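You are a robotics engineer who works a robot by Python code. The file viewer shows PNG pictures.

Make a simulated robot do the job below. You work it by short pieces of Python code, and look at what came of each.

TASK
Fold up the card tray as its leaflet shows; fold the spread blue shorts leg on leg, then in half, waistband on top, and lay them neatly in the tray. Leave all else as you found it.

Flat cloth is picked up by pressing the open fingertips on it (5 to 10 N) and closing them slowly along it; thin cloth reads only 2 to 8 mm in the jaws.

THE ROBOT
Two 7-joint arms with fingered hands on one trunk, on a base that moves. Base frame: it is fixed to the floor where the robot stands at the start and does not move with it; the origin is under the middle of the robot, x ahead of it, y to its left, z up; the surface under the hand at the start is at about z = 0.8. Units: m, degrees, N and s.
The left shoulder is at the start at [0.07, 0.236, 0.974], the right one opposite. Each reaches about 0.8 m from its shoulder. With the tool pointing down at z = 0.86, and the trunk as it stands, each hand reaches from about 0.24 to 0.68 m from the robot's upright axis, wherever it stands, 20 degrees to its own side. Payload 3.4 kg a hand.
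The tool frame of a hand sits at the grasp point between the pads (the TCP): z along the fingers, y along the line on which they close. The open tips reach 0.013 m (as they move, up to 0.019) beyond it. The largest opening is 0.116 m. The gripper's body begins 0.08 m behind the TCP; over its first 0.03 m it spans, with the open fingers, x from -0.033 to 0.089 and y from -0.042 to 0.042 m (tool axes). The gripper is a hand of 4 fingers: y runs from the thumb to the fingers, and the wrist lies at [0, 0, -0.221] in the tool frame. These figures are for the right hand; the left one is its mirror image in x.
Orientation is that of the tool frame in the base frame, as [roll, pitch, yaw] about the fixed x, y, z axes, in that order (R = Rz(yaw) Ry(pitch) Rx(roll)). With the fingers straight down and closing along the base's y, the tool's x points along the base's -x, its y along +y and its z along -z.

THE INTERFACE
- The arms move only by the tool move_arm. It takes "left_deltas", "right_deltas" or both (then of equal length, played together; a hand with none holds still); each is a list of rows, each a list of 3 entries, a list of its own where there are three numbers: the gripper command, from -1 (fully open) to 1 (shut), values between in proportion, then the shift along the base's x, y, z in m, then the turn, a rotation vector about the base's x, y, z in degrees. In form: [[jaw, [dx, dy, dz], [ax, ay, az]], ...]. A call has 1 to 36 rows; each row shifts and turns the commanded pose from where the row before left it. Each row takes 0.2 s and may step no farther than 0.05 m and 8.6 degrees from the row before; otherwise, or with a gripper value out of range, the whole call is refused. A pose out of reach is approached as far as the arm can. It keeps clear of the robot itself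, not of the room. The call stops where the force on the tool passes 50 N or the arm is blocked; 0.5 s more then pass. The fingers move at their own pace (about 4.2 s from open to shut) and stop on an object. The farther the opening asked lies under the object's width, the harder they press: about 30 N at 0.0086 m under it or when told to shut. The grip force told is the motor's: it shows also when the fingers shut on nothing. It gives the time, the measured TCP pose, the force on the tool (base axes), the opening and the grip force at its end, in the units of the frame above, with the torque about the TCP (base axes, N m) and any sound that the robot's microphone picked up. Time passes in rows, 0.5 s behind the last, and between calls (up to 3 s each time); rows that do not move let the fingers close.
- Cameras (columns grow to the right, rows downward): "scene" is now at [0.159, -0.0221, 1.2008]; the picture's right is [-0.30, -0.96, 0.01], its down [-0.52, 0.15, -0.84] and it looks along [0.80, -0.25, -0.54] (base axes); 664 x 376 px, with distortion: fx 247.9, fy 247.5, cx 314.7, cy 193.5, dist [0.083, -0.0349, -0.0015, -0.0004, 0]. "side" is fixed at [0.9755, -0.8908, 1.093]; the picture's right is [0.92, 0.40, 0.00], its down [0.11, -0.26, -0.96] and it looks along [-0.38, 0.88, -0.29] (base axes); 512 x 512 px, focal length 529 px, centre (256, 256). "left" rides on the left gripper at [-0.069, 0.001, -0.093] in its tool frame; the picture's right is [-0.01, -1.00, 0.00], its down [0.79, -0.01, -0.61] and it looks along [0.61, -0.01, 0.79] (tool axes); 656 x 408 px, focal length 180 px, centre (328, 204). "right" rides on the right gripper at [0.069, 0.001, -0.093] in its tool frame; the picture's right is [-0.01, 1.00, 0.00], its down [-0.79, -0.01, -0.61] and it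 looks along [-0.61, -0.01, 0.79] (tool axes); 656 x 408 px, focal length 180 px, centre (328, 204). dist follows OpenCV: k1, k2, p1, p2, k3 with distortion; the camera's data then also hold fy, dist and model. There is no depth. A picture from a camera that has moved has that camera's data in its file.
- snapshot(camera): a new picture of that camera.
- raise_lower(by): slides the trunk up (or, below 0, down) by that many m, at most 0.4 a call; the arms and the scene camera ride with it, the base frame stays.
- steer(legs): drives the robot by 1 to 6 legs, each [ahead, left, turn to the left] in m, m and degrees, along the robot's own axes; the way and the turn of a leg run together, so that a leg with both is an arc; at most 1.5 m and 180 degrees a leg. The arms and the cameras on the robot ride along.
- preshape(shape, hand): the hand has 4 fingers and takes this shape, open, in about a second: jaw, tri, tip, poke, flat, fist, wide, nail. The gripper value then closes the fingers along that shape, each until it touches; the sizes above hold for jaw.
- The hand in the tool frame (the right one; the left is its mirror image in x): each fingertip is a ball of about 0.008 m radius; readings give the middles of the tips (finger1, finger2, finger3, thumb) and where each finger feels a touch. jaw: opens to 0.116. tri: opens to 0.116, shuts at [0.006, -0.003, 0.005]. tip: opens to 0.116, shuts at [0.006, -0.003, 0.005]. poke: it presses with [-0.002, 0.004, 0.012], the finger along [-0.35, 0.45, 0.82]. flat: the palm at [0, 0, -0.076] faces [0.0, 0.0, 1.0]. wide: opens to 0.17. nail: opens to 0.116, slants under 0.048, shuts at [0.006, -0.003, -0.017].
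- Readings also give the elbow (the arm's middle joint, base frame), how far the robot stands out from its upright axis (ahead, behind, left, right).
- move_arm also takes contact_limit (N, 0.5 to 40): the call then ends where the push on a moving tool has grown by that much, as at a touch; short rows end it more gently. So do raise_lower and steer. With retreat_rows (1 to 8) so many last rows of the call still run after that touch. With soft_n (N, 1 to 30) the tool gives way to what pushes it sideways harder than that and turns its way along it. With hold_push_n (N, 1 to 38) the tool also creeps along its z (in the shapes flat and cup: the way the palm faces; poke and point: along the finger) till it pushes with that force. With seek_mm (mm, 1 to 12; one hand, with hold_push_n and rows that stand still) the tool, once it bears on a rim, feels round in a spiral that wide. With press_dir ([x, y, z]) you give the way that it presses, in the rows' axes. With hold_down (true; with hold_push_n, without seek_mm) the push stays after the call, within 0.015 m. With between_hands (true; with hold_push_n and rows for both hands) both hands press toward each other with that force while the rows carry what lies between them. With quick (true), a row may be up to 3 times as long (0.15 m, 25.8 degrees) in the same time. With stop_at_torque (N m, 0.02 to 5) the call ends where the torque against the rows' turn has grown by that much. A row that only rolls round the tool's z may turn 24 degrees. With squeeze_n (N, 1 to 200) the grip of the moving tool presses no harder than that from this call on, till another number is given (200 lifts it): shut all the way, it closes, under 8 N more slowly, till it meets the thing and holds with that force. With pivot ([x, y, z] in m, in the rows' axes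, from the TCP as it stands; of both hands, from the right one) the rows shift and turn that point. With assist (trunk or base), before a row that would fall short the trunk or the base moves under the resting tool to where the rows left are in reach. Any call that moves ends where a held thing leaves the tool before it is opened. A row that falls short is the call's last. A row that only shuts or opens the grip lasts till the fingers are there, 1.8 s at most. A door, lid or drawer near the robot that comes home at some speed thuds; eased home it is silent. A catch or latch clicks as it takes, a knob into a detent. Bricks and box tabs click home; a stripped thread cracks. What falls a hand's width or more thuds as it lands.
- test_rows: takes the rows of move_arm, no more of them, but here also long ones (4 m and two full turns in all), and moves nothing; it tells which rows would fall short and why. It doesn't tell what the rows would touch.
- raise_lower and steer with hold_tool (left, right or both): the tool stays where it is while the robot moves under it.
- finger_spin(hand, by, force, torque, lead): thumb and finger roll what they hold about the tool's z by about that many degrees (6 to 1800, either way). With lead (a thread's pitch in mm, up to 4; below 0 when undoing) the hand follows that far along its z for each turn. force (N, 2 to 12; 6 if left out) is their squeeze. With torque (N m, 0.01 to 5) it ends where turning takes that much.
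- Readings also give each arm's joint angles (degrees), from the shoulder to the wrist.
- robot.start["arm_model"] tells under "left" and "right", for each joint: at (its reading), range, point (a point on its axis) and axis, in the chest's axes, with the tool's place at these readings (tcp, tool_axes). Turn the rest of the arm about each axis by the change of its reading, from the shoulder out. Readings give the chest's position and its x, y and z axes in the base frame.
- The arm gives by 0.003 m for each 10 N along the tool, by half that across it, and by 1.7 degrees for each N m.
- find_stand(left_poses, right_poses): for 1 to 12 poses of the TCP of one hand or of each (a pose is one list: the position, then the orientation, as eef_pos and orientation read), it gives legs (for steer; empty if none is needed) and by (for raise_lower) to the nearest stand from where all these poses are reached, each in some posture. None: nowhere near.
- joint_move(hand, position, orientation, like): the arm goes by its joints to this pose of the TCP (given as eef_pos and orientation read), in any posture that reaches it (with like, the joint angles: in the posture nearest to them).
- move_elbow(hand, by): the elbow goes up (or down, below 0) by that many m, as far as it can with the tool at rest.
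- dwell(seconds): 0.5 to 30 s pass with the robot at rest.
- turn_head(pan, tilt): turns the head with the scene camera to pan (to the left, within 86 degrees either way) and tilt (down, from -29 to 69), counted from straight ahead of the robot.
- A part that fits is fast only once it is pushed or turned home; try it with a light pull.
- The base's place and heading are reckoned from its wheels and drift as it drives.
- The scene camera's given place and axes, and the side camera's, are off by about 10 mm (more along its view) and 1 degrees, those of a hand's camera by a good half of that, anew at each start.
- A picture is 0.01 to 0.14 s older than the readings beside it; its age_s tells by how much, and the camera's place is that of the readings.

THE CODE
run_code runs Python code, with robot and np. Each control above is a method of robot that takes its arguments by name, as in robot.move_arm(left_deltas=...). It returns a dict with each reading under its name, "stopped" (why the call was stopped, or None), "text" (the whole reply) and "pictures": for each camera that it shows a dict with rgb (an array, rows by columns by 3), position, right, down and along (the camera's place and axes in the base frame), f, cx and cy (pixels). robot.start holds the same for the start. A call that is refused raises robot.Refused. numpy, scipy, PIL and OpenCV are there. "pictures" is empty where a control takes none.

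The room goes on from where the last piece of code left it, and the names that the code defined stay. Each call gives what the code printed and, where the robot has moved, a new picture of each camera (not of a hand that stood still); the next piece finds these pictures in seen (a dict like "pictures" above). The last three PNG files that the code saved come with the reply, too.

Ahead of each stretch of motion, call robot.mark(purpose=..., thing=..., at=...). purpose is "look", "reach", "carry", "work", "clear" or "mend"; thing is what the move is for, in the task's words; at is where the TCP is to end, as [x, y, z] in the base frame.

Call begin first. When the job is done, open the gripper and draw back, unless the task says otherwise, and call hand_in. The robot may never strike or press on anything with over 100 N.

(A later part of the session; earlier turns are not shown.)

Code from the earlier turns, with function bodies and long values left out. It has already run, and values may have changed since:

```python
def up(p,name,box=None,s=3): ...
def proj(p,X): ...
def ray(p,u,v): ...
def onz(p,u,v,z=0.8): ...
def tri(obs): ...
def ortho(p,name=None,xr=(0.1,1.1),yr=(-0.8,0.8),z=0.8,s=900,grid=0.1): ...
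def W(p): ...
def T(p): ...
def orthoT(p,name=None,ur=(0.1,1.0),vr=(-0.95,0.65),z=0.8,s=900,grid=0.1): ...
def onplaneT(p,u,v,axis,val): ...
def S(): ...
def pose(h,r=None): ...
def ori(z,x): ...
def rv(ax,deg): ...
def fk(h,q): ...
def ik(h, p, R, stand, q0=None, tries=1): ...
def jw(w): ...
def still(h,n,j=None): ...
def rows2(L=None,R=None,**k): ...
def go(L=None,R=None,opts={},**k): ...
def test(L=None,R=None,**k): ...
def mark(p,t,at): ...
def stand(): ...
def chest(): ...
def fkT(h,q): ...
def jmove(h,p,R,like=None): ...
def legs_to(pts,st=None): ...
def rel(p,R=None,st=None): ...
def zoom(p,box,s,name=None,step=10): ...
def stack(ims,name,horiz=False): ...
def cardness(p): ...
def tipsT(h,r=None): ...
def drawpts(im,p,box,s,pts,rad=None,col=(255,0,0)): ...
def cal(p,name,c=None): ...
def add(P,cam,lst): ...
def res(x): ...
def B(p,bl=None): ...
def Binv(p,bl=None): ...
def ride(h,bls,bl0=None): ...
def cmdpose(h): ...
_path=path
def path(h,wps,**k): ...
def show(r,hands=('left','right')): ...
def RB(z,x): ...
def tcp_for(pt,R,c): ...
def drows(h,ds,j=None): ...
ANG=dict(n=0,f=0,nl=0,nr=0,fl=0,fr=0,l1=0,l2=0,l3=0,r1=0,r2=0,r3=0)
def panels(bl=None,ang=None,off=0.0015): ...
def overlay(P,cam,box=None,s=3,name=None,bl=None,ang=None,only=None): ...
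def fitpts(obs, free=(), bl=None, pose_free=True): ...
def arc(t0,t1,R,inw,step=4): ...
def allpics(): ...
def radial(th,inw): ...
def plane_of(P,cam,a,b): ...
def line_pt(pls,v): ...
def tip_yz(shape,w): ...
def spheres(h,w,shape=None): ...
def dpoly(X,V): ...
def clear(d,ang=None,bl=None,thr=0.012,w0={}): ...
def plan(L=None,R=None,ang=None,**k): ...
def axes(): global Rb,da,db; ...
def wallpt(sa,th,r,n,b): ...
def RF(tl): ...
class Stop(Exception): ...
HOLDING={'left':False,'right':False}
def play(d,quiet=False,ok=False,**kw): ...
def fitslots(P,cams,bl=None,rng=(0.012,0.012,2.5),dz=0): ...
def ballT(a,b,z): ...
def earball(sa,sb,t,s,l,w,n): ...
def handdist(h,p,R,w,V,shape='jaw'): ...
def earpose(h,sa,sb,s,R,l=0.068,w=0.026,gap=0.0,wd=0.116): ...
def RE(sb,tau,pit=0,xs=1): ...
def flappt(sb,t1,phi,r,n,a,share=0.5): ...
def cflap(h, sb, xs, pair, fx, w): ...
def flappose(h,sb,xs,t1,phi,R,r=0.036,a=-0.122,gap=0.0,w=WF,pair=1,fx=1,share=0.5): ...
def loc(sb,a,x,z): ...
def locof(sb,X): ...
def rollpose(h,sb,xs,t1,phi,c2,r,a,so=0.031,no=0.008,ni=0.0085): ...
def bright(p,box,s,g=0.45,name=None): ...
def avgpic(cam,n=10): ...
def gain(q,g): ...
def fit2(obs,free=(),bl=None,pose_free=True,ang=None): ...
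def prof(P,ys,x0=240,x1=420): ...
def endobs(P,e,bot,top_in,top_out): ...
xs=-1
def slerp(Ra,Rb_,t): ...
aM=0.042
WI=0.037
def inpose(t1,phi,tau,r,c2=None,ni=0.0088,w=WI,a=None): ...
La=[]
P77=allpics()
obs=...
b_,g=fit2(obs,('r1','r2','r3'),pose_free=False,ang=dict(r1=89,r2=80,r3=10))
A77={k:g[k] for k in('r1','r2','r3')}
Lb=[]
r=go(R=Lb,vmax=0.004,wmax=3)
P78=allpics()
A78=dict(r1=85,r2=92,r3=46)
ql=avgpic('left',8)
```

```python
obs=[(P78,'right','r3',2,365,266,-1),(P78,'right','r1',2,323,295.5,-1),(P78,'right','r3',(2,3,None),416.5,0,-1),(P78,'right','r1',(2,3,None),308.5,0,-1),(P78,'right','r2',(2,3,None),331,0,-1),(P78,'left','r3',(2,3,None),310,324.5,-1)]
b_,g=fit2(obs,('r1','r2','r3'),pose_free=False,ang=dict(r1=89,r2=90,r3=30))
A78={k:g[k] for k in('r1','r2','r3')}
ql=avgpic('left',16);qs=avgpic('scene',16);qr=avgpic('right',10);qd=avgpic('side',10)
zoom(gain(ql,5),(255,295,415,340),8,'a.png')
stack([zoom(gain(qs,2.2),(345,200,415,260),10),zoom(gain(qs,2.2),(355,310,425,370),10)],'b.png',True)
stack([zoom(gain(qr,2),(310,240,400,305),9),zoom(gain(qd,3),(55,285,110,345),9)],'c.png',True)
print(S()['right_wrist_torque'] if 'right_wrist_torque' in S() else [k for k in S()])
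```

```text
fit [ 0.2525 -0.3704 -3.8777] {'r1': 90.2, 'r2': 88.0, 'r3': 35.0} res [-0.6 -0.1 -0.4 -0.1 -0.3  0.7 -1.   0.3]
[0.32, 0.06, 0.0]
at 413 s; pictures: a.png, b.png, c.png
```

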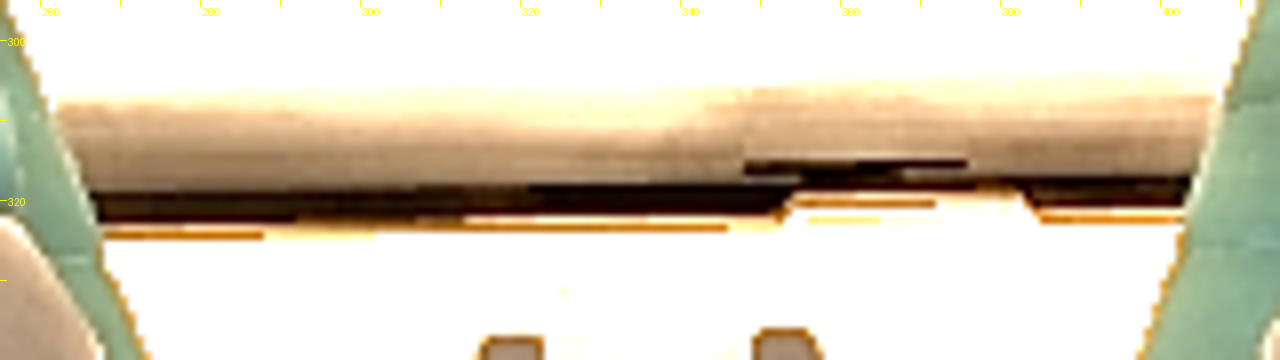

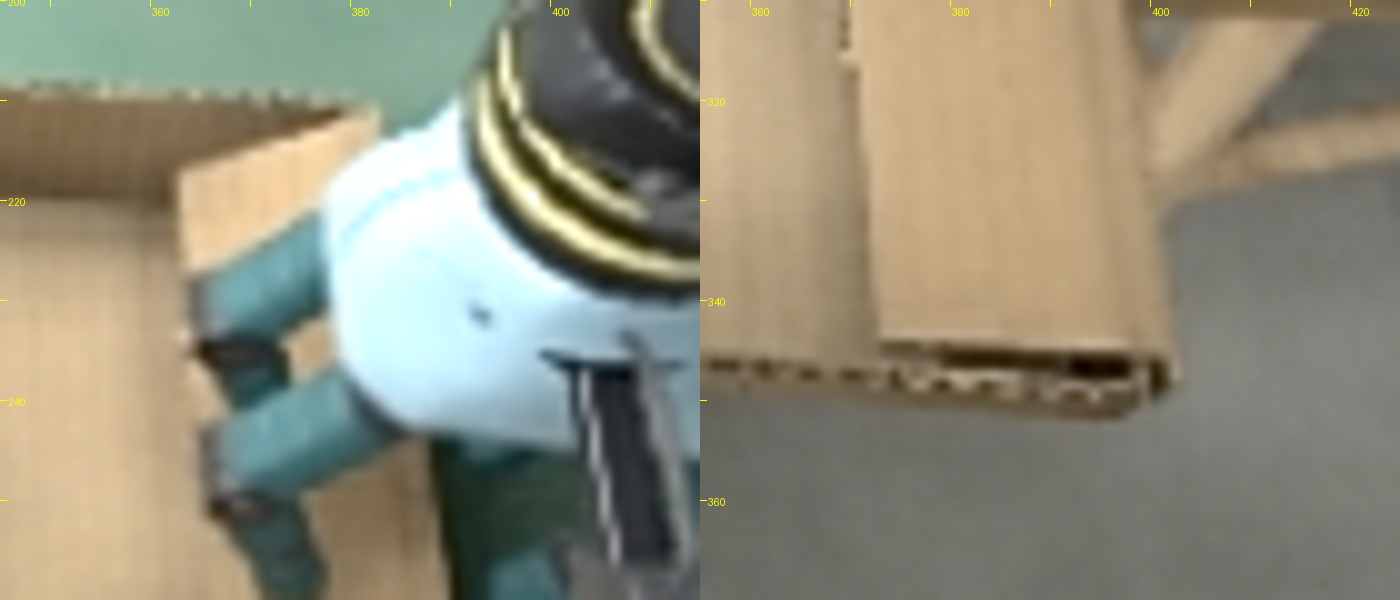

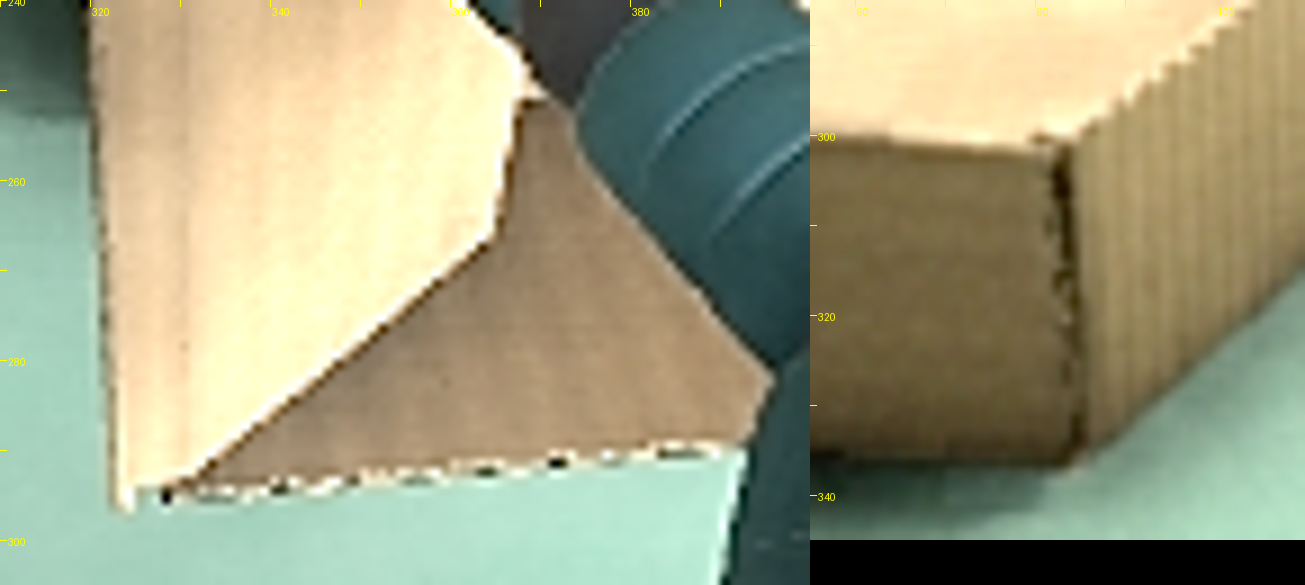

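```python
CMDR=(loc(-1,aM,0.0007,0.039),RE(-1,4,0,xs))
Lc=[(loc(-1,aM,-0.003,0.0345),RE(-1,-1,0,xs)),(loc(-1,aM,-0.008,0.0285),RE(-1,-6,0,xs))]
rr=_path('right',Lc,start=CMDR,vmax=0.003,wmax=2.5)
print(len(rr),robot.test_rows(right_deltas=rr)['text'].split('\n')[0])
mark('work','card tray',Lc[-1][0])
r=play({'right_deltas':rr});CMDR=Lc[-1]
def endlook(A,g=1.6):
    P=allpics()
    overlay(P,'right',(230,0,450,330),3.5,'b.png',ang=A);overlay(P,'side',(0,240,140,360),7,'a.png',ang=A)
    ql=avgpic('left',8);P['left']['rgb']=gain(ql,g)['rgb'];overlay(P,'left',(230,270,430,370),6,'c.png',ang=A,only=['r3','slot1-1','base'])
    print('left F',np.round(T(S()['left_wrist_force']),1),'right loc',locof(-1,pose('right')[0]),S()['right_fingertips']);return P
P79=endlook(dict(r1=89,r2=90,r3=60))
```

```text
7 every row is in reach
t 415.1 stopped: None
  right p [ 0.2827 -0.5543  0.8354] B [ 0.0425 -0.1814] z [-0.01 -0.1  -1.  ] x [-1.    0.06  0.  ] F [ 0.4  8.  14.3] w 0.0367 g 0.1 q [86, 46, -108, 117, -104, 78, 168] el [ 0.18 -0.8   1.15]
   left_touch : [[-0.0184, 0.0668, 0.01], [0.0199, 0.0666, 0.0102], [0.0184, -0.0666, 0.0108], [-0.0192, -0.0658, 0.0109]]
   right_touch : [[0.0191, 0.0218, 0.0079], [-0.0192, 0.0221, 0.0067], None, None]
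left F [ 0.9 -2.4 20.6] right loc [ 0.0425 -0.0034  0.0334] [[0.0196, 0.0273, 0.0041], [-0.019, 0.0268, 0.0045], [-0.019, -0.0257, 0.0043], [0.0191, -0.026, 0.0039]]
at 415 s; pictures: scene, right, side, b.png, a.png, c.png
```

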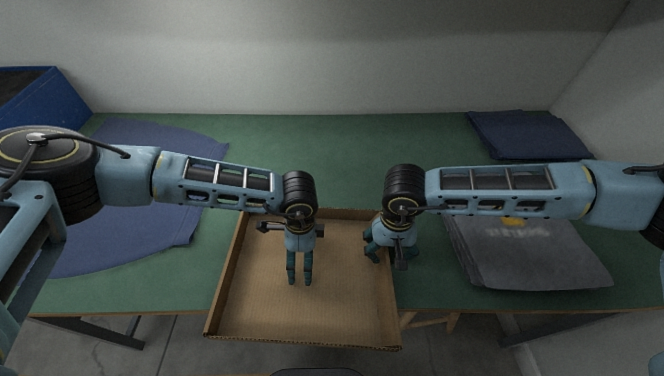

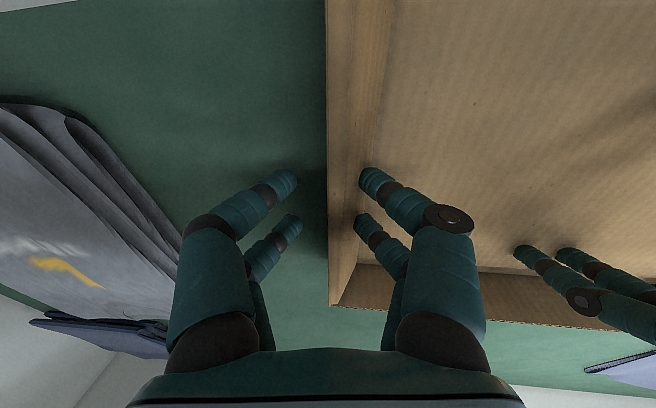

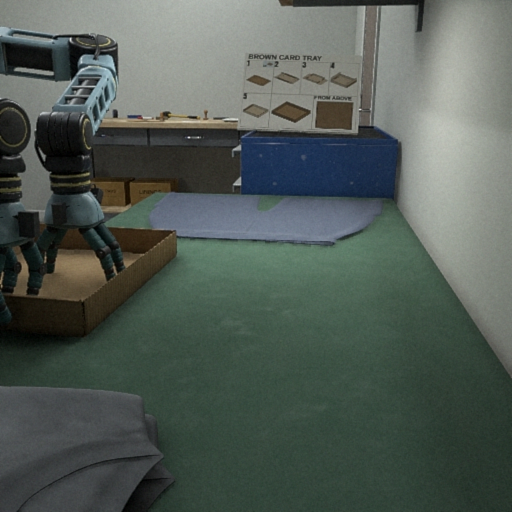

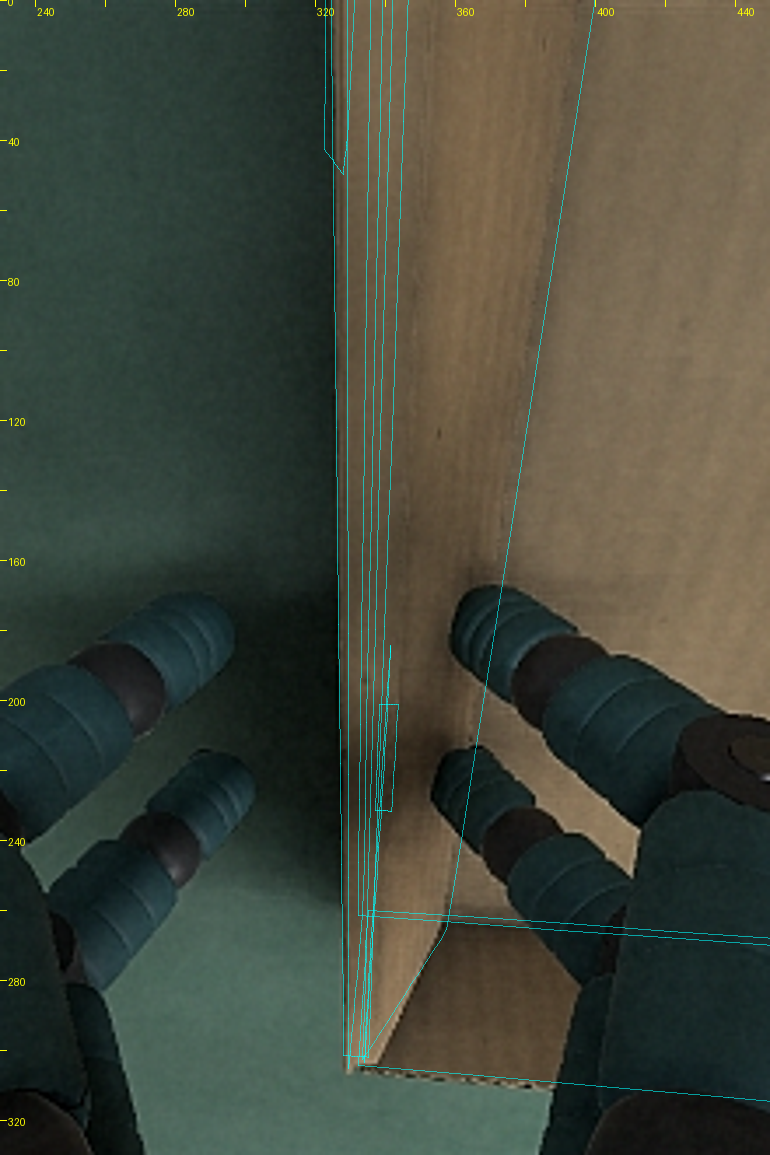

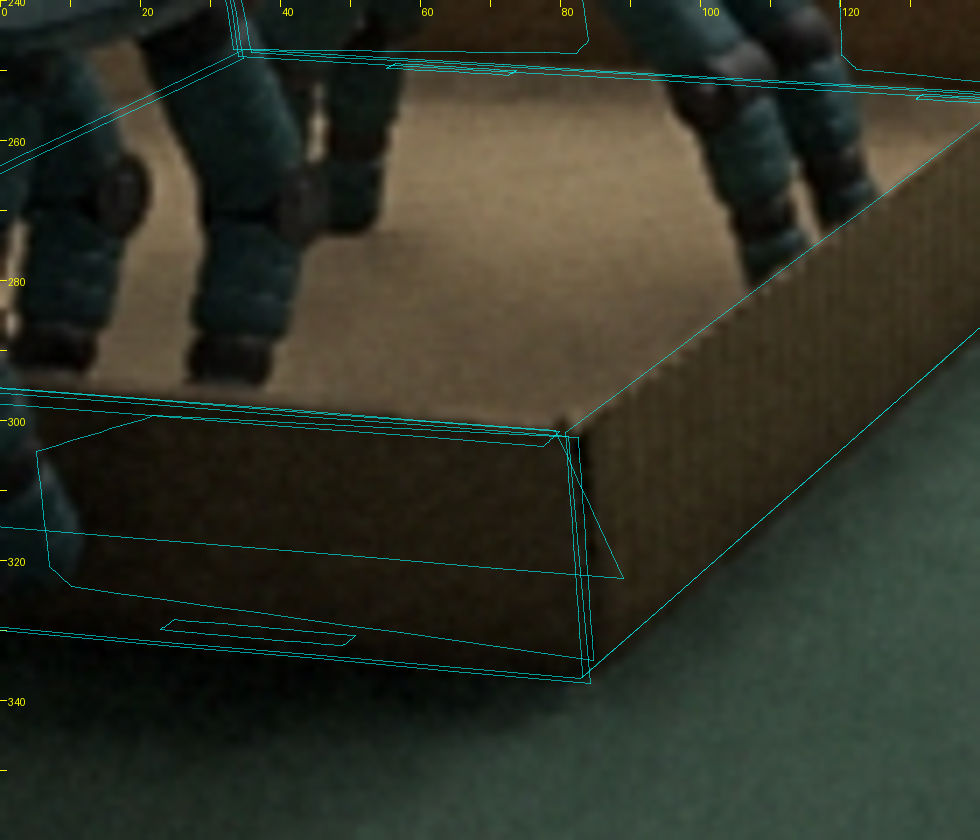

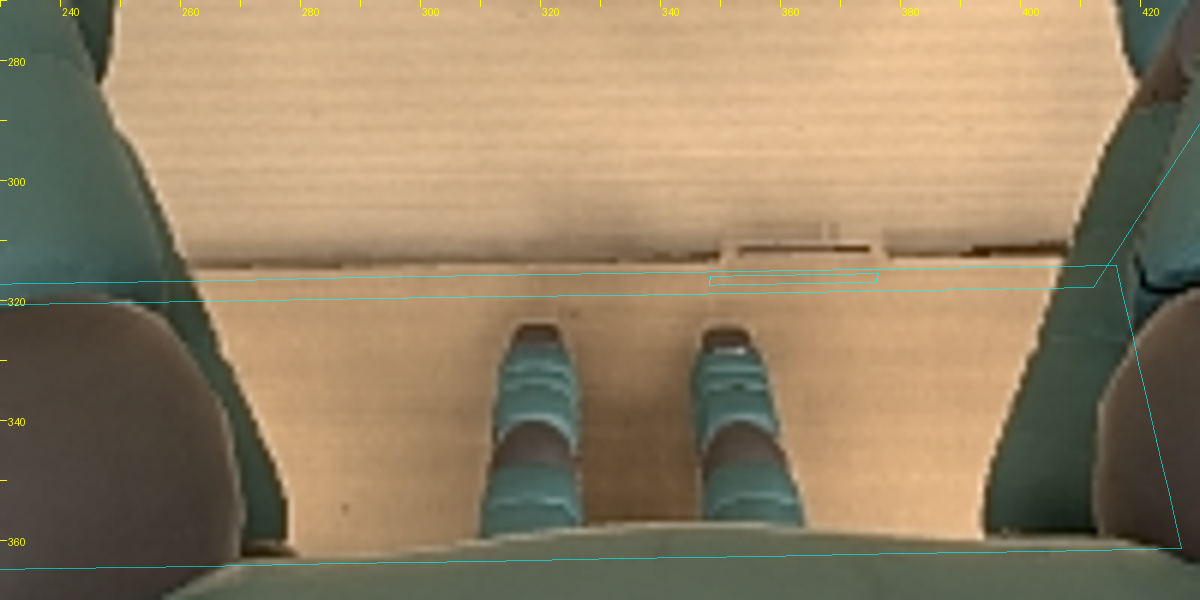

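```python
tgtp=loc(-1,aM,0.0025,0.0275);dp=tgtp-CMDR[0]
rows=[[jw(w),W(dp/4).tolist(),[0,0,0]] for w in (0.032,0.028,0.024,0.020)]
mark('work','card tray',tgtp)
HOLDING['right']=True
r=play({'right_deltas':rows},ok=True,squeeze_n=200);CMDR=(tgtp,CMDR[1])
print('left F',np.round(T(r['left_wrist_force']),1),locof(-1,pose('right')[0]),r['right_fingertips'])
if not r['stopped']:
    r=play({'right_deltas':still('right',12,1)},ok=True)
P80=endlook(dict(r1=90,r2=90,r3=88))
```

```text
t 416.5 stopped: None
  right p [ 0.2836 -0.5456  0.8318] B [ 0.0428 -0.1727] z [-0.01 -0.11 -0.99] x [-1.    0.07  0.  ] F [-0.3  3.9  7.5] w 0.0303 g 5.0 q [85, 44, -108, 116, -104, 78, 169] el [ 0.18 -0.79  1.15]
   left_touch : [[-0.0192, 0.0662, 0.0112], [0.0189, 0.0658, 0.01], [0.0191, -0.0658, 0.0112], [-0.0193, -0.0657, 0.011]]
   right_touch : [[0.0187, 0.0138, 0.0059], [-0.0188, 0.0143, 0.0062], None, None]
left F [ 0.5 -0.9 20.7] [0.0428 0.0053 0.0298] [[0.0195, 0.0185, 0.0027], [-0.0191, 0.0189, 0.0023], [-0.0191, -0.0181, 0.0023], [0.0185, -0.0207, 0.0025]]
t 424.1 stopped: None
  right p [ 0.2836 -0.5455  0.8317] B [ 0.0428 -0.1726] z [-0.01 -0.11 -0.99] x [-1.    0.07  0.  ] F [-0.2  3.8  7.4] w 0.0303 g 5.3 q [85, 44, -108, 116, -104, 78, 169] el [ 0.18 -0.79  1.15]
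   left_mean force : [0.32, -0.57, 21.21]
   left_touch : [[-0.0183, 0.0657, 0.0098], [0.0194, 0.0654, 0.0099], [0.0186, -0.0652, 0.0114], [-0.0187, -0.0665, 0.0105]]
   right_mean force : [-1.21, 3.53, 7.62]
   right_touch : [[0.0191, 0.0141, 0.0061], [-0.0196, 0.0145, 0.0058], None, None]
left F [-0.2 -0.7 21.3] right loc [0.0428 0.0054 0.0297] [[0.0195, 0.0185, 0.0027], [-0.0191, 0.0189, 0.0023], [-0.0191, -0.0181, 0.0023], [0.0185, -0.0207, 0.0025]]
at 430 s; pictures: scene, right, side, b.png, a.png, c.png
```

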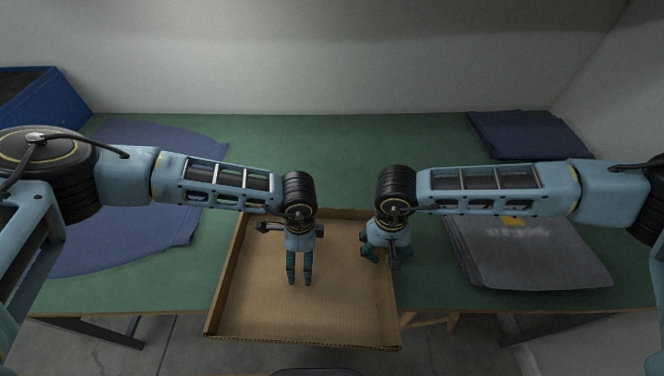

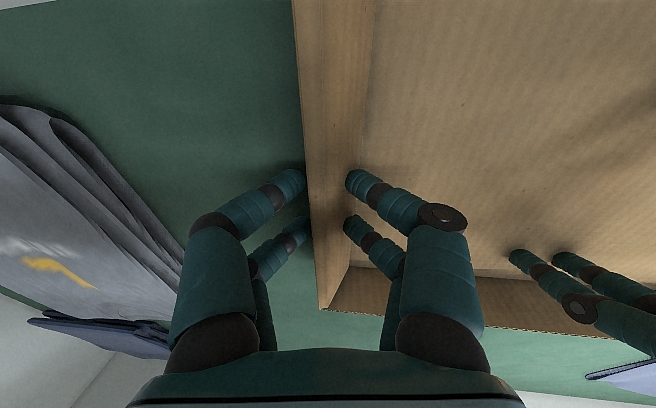

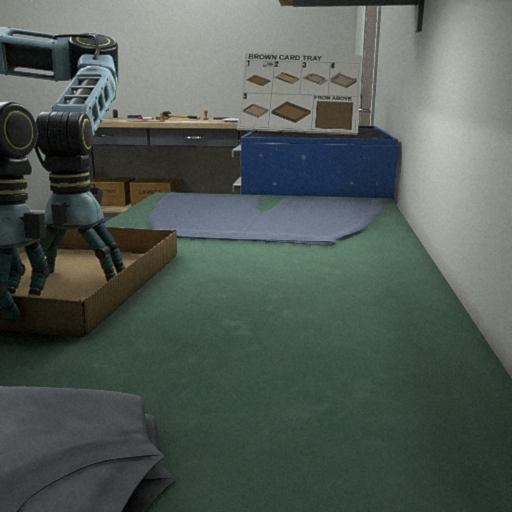

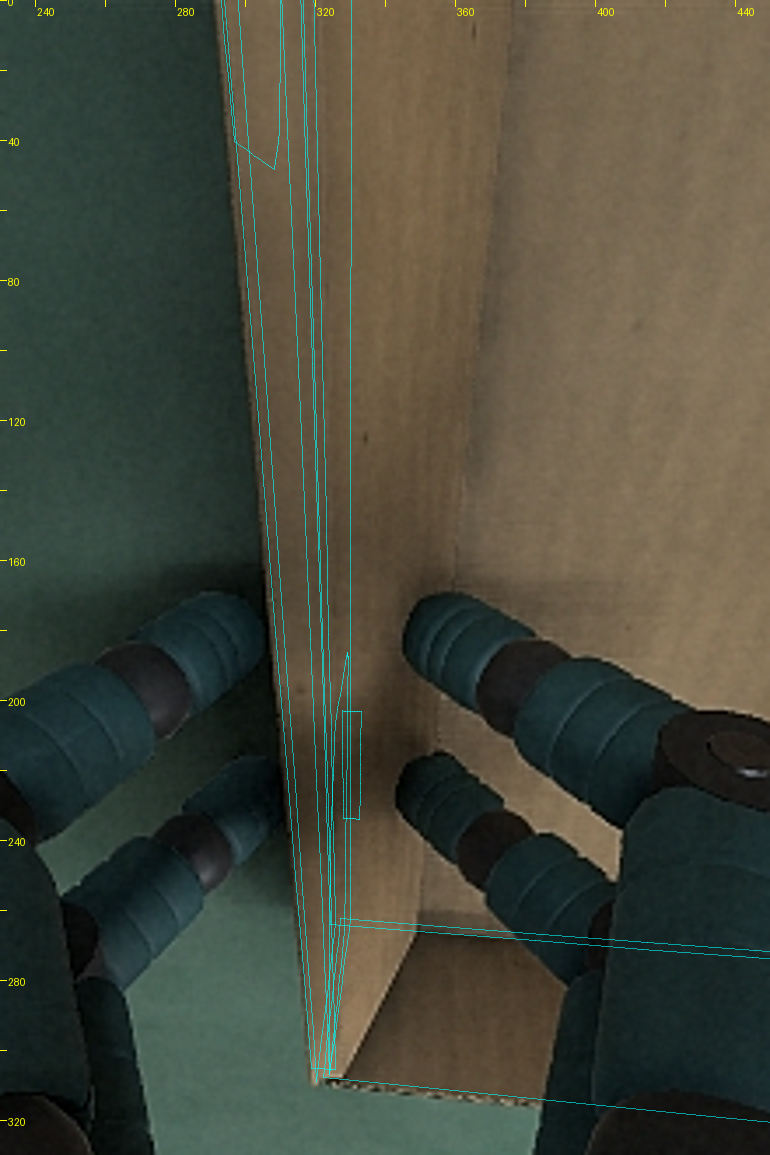

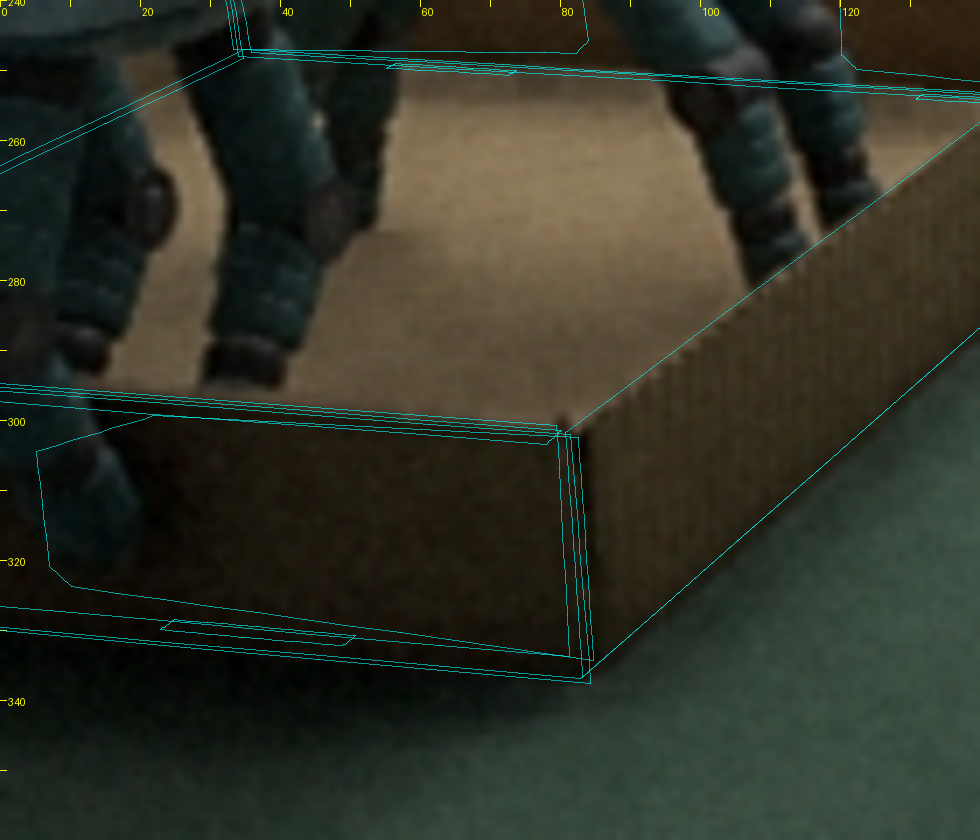

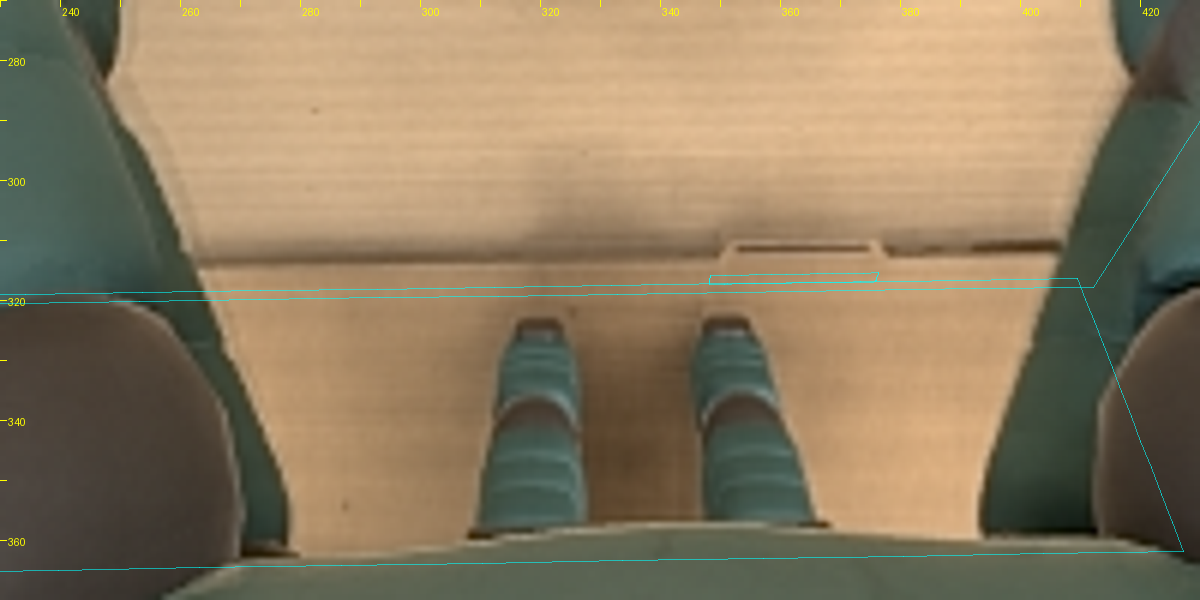

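```python
tgtp=loc(-1,aM,0.0088,0.0275);dp=tgtp-CMDR[0]
rows=[[jw(0.021),W(dp/2).tolist(),[0,0,0]] for _ in range(2)]
mark('work','card tray',tgtp)
r=play({'right_deltas':rows},ok=True,squeeze_n=200);CMDR=(tgtp,CMDR[1])
print('left F',np.round(T(r['left_wrist_force']),1),locof(-1,pose('right')[0]),r['right_fingertips'])
tch=r.get('right_touch') or [None]*4
if not r['stopped'] and any(t is not None for t in tch[2:]):
    r=play({'right_deltas':still('right',4,1)},ok=True,squeeze_n=200)
P80=endlook(dict(r1=90,r2=90,r3=88))
```

```text
t 432.1 stopped: None
  right p [ 0.2839 -0.5409  0.8307] B [ 0.0428 -0.168 ] z [-0.01 -0.11 -0.99] x [-1.    0.07  0.  ] F [0.4 0.8 5.6] w 0.0299 g 5.4 q [85, 43, -108, 115, -104, 78, 170] el [ 0.19 -0.79  1.15]
   left_touch : [[-0.0195, 0.0656, 0.0096], [0.0189, 0.0657, 0.0101], [0.0191, -0.0655, 0.0104], [-0.0194, -0.0662, 0.0107]]
   right_touch : [[0.019, 0.013, 0.0068], [-0.0191, 0.0135, 0.0061], [-0.0186, -0.0109, 0.0014], None]
left F [ 0.   0.7 20.3] [0.0428 0.01   0.0287] [[0.0198, 0.0179, 0.0032], [-0.0192, 0.0184, 0.0022], [-0.0191, -0.0181, 0.0023], [0.0185, -0.0207, 0.0025]]
t 438.3 stopped: None
  right p [ 0.2837 -0.5406  0.8307] B [ 0.0426 -0.1677] z [-0.01 -0.11 -0.99] x [-1.    0.07  0.  ] F [0.6 1.1 5.1] w 0.0299 g 4.8 q [85, 42, -108, 115, -104, 78, 170] el [ 0.19 -0.79  1.15]
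   left_mean force : [-0.38, 0.59, 21.1]
   left_touch : [[-0.0189, 0.0668, 0.0106], [0.0188, 0.0664, 0.0095], [0.0183, -0.0662, 0.0108], [-0.0194, -0.0659, 0.0107]]
   right_mean force : [0.16, 1.13, 5.37]
   right_touch : [[0.019, 0.0121, 0.0058], [-0.0187, 0.0133, 0.0059], [-0.0189, -0.0115, 0.002], None]
left F [-0.6  0.7 21.6] right loc [0.0426 0.0103 0.0287] [[0.0198, 0.0179, 0.0032], [-0.0192, 0.0184, 0.0022], [-0.0191, -0.0194, 0.0036], [0.0185, -0.0207, 0.0025]]
at 445 s; pictures: scene, right, side, b.png, a.png, c.png
```

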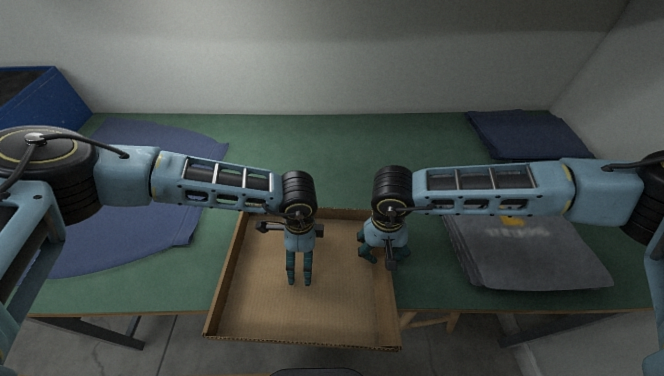

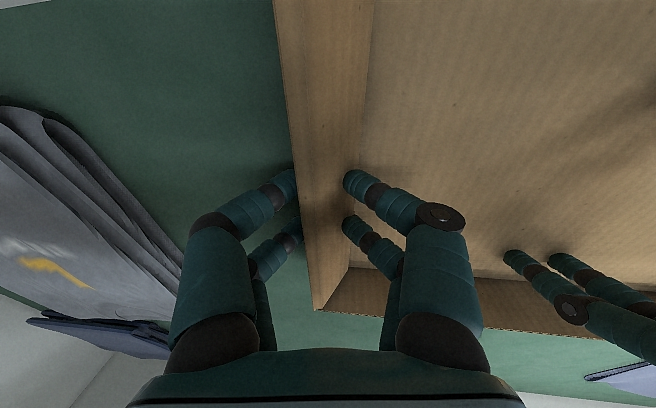

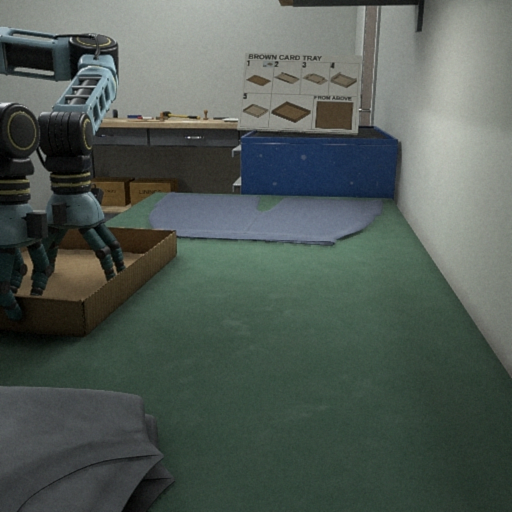

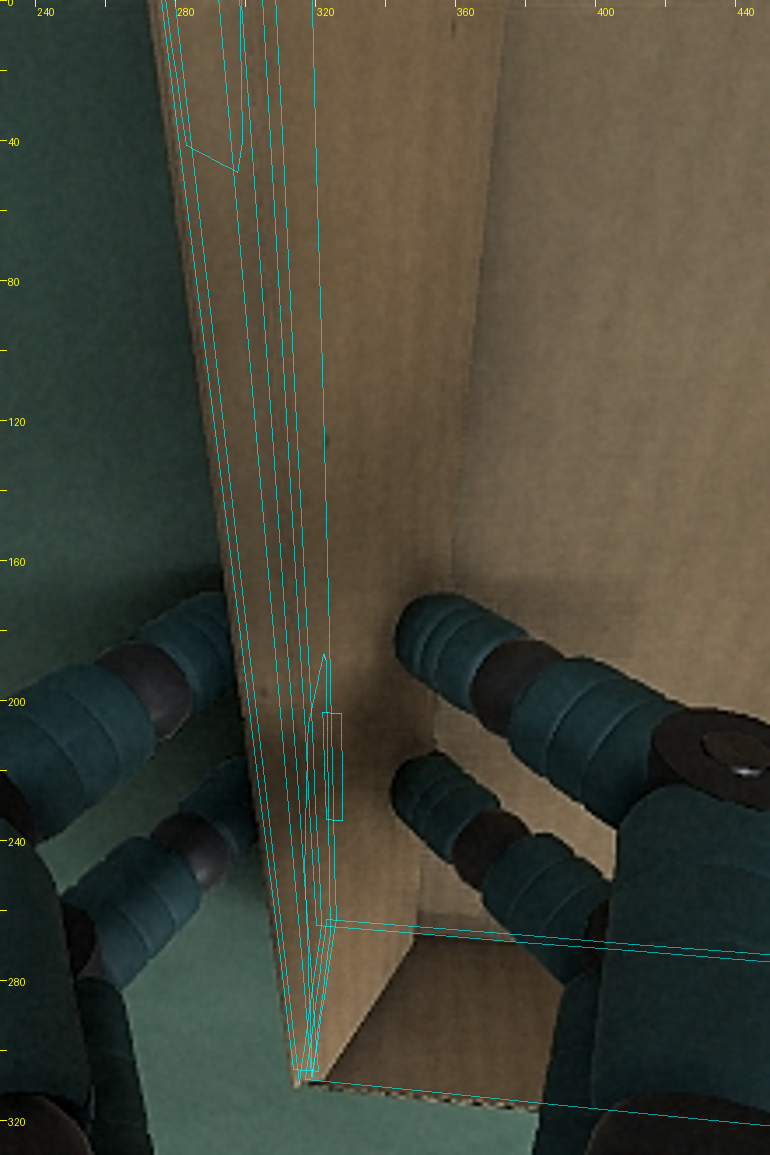

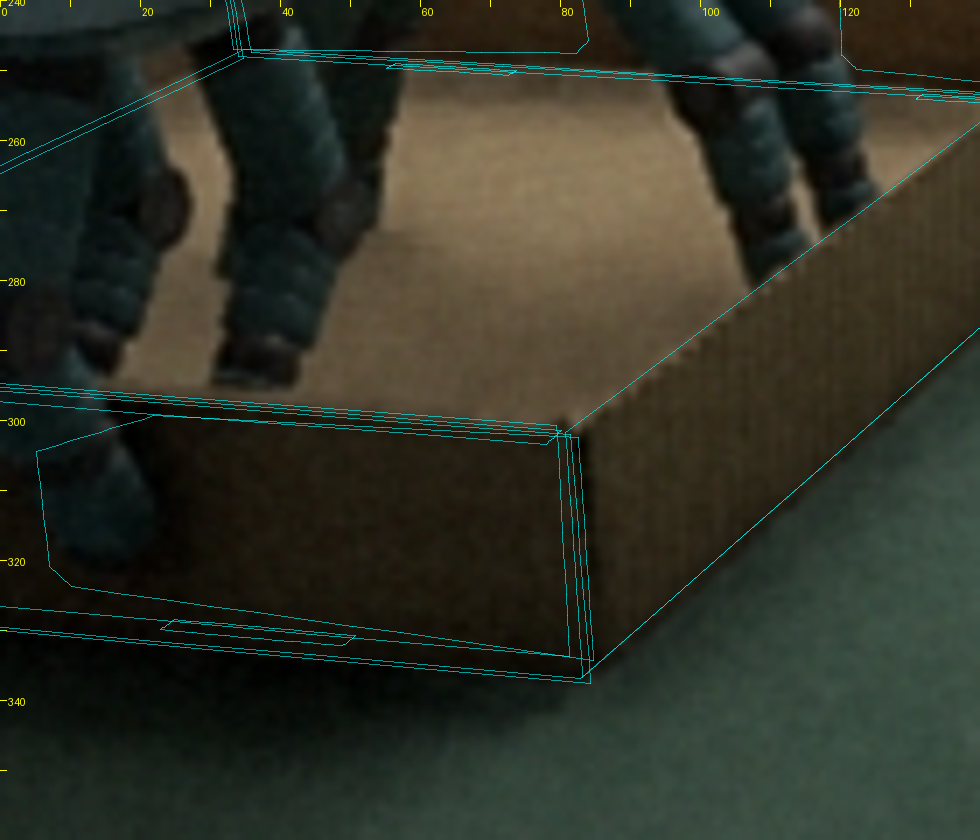

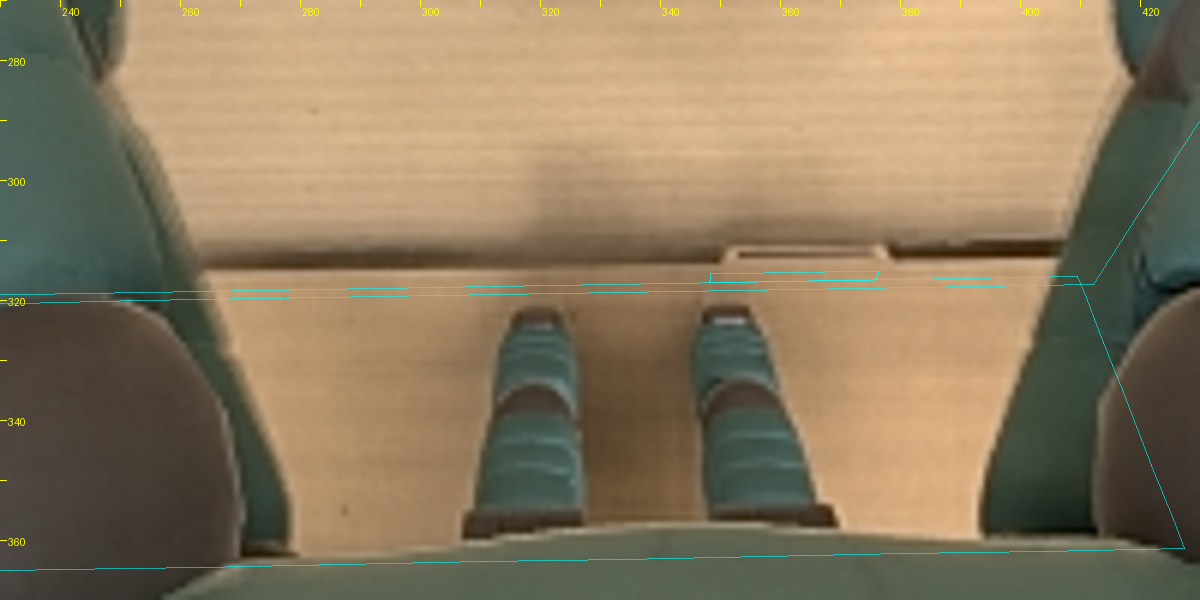

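```python
tgtp=loc(-1,aM,0.0115,0.0275);dp=tgtp-CMDR[0]
mark('work','card tray',tgtp)
r=play({'right_deltas':[[1,W(dp).tolist(),[0,0,0]]]+still('right',3,1)},ok=True,squeeze_n=200);CMDR=(tgtp,CMDR[1])
print('left F',np.round(T(r['left_wrist_force']),1),locof(-1,pose('right')[0]),r['right_fingertips'])
print(r['text'])
```

```text
t 446.9 stopped: None
  right p [ 0.2838 -0.5397  0.8295] B [ 0.0427 -0.1668] z [-0.01 -0.11 -0.99] x [-1.    0.07  0.  ] F [ 0.7 -4.2  2.4] w 0.0282 g 13.0 q [84, 42, -108, 115, -104, 79, 170] el [ 0.19 -0.79  1.14]
   left_mean force : [0.0, 1.47, 21.35]
   left_touch : [[-0.0186, 0.0657, 0.01], [0.0191, 0.0667, 0.0102], [0.0194, -0.0661, 0.0102], [-0.0184, -0.066, 0.0098]]
   right_mean force : [1.47, -1.91, 4.34]
   right_touch : [[0.0188, 0.0098, 0.0051], [-0.019, 0.0096, 0.006], [-0.0185, -0.0126, 0.0027], [0.0189, -0.0135, 0.0023]]
left F [ 0.1  2.1 21.3] [0.0427 0.0112 0.0275] [[0.0187, 0.0145, 0.0014], [-0.0194, 0.0154, 0.0022], [-0.0192, -0.0179, 0.0032], [0.0186, -0.0198, 0.0032]]
time: 446.9
left_eef_pos: [0.3824, -0.2566, 0.8135]
left_orientation: [-180.0, -0.1, -77.4]
left_wrist_force: [-0.5, 2.0, 21.3]
left_mean force: [0.0, 1.47, 21.35]
left_wrist_torque: [-0.03, 0.31, 0.0]
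left_grip_width: 0.1153
left_grasp_force: 0.1
left_shape: jaw
left_fingertips: [[-0.019, 0.0661, 0.0047], [0.0194, 0.0664, 0.004], [0.0189, -0.0671, 0.0046], [-0.0189, -0.0662, 0.0043]]
left_touch: [[-0.0186, 0.0657, 0.01], [0.0191, 0.0667, 0.0102], [0.0194, -0.0661, 0.0102], [-0.0184, -0.066, 0.0098]]
left_joint angles: [86.2, 20.2, -111.5, 101.5, -98.6, 68.3, 78.9]
left_elbow: [0.242, -0.01, 1.147]
right_eef_pos: [0.4292, -0.4331, 0.8295]
right_orientation: [-173.5, -0.1, -166.9]
right_wrist_force: [1.9, -3.8, 2.4]
right_mean force: [1.47, -1.91, 4.34]
right_wrist_torque: [0.12, -0.01, -0.05]
right_grip_width: 0.0282
right_grasp_force: 13.0
right_shape: jaw
right_fingertips: [[0.0187, 0.0145, 0.0014], [-0.0194, 0.0154, 0.0022], [-0.0192, -0.0179, 0.0032], [0.0186, -0.0198, 0.0032]]
right_touch: [[0.0188, 0.0098, 0.0051], [-0.019, 0.0096, 0.006], [-0.0185, -0.0126, 0.0027], [0.0189, -0.0135, 0.0023]]
right_joint angles: [84.5, 42.0, -108.1, 114.8, -104.4, 78.6, 170.1]
right_elbow: [0.409, -0.696, 1.145]
right joints allow a turn about the tool's z of: [0.0, -340.0]
trunk travel left (down, up): [-0.681, 0.259]
robot x, y, heading: [0.0124, -0.4, 17.3]
stands out: [0.47, 0.26, 0.37, 0.47]
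chest position: [0.015, -0.4022, 1.1789]
chest axes: [[0.9545, 0.2984, -0.0007], [-0.2984, 0.9545, 0.0008], [0.0009, -0.0005, 1.0]]
head pan, tilt: [0.0, 51.9]
at 447 s; pictures: scene, side
```

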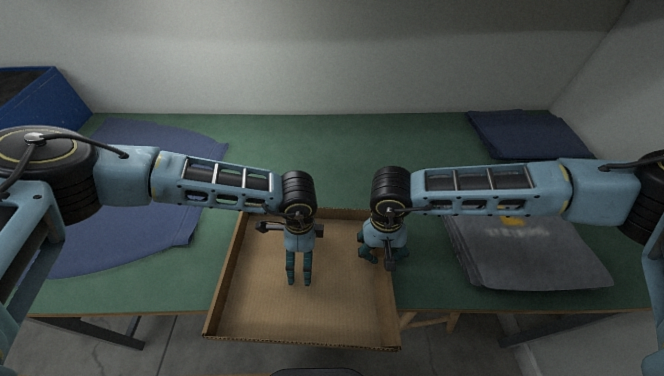

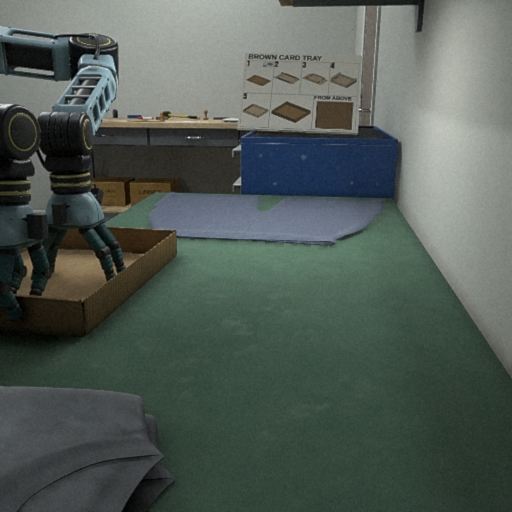

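```python
r=play({'right_deltas':still('right',4,1)},ok=True)
P81=endlook(dict(r1=90,r2=90,r3=88))
```

```text
t 448.6 stopped: None
  right p [ 0.2837 -0.5403  0.8289] B [ 0.0426 -0.1674] z [-0.01 -0.11 -0.99] x [-1.    0.07  0.  ] F [ 0.8 -5.5  1.2] w 0.0269 g 27.7 q [84, 42, -108, 115, -104, 78, 170] el [ 0.19 -0.79  1.14]
   left_mean force : [-1.18, 2.12, 21.68]
   left_touch : [[-0.0188, 0.0654, 0.0107], [0.0189, 0.0656, 0.01], [0.019, -0.0659, 0.0108], [-0.0191, -0.0659, 0.0112]]
   right_mean force : [2.3, -4.88, 1.46]
   right_touch : [[0.0192, 0.0078, 0.004], [-0.0183, 0.0076, 0.0037], [-0.0184, -0.0133, 0.0017], [0.0193, -0.0127, 0.0014]]
left F [-0.5  2.8 21.9] right loc [0.0426 0.0106 0.0269] [[0.0185, 0.0119, 0.0011], [-0.0188, 0.0123, 0.0003], [-0.0189, -0.0167, 0.0021], [0.0185, -0.0174, 0.0024]]
at 449 s; pictures: scene, side, b.png, a.png, c.png
```

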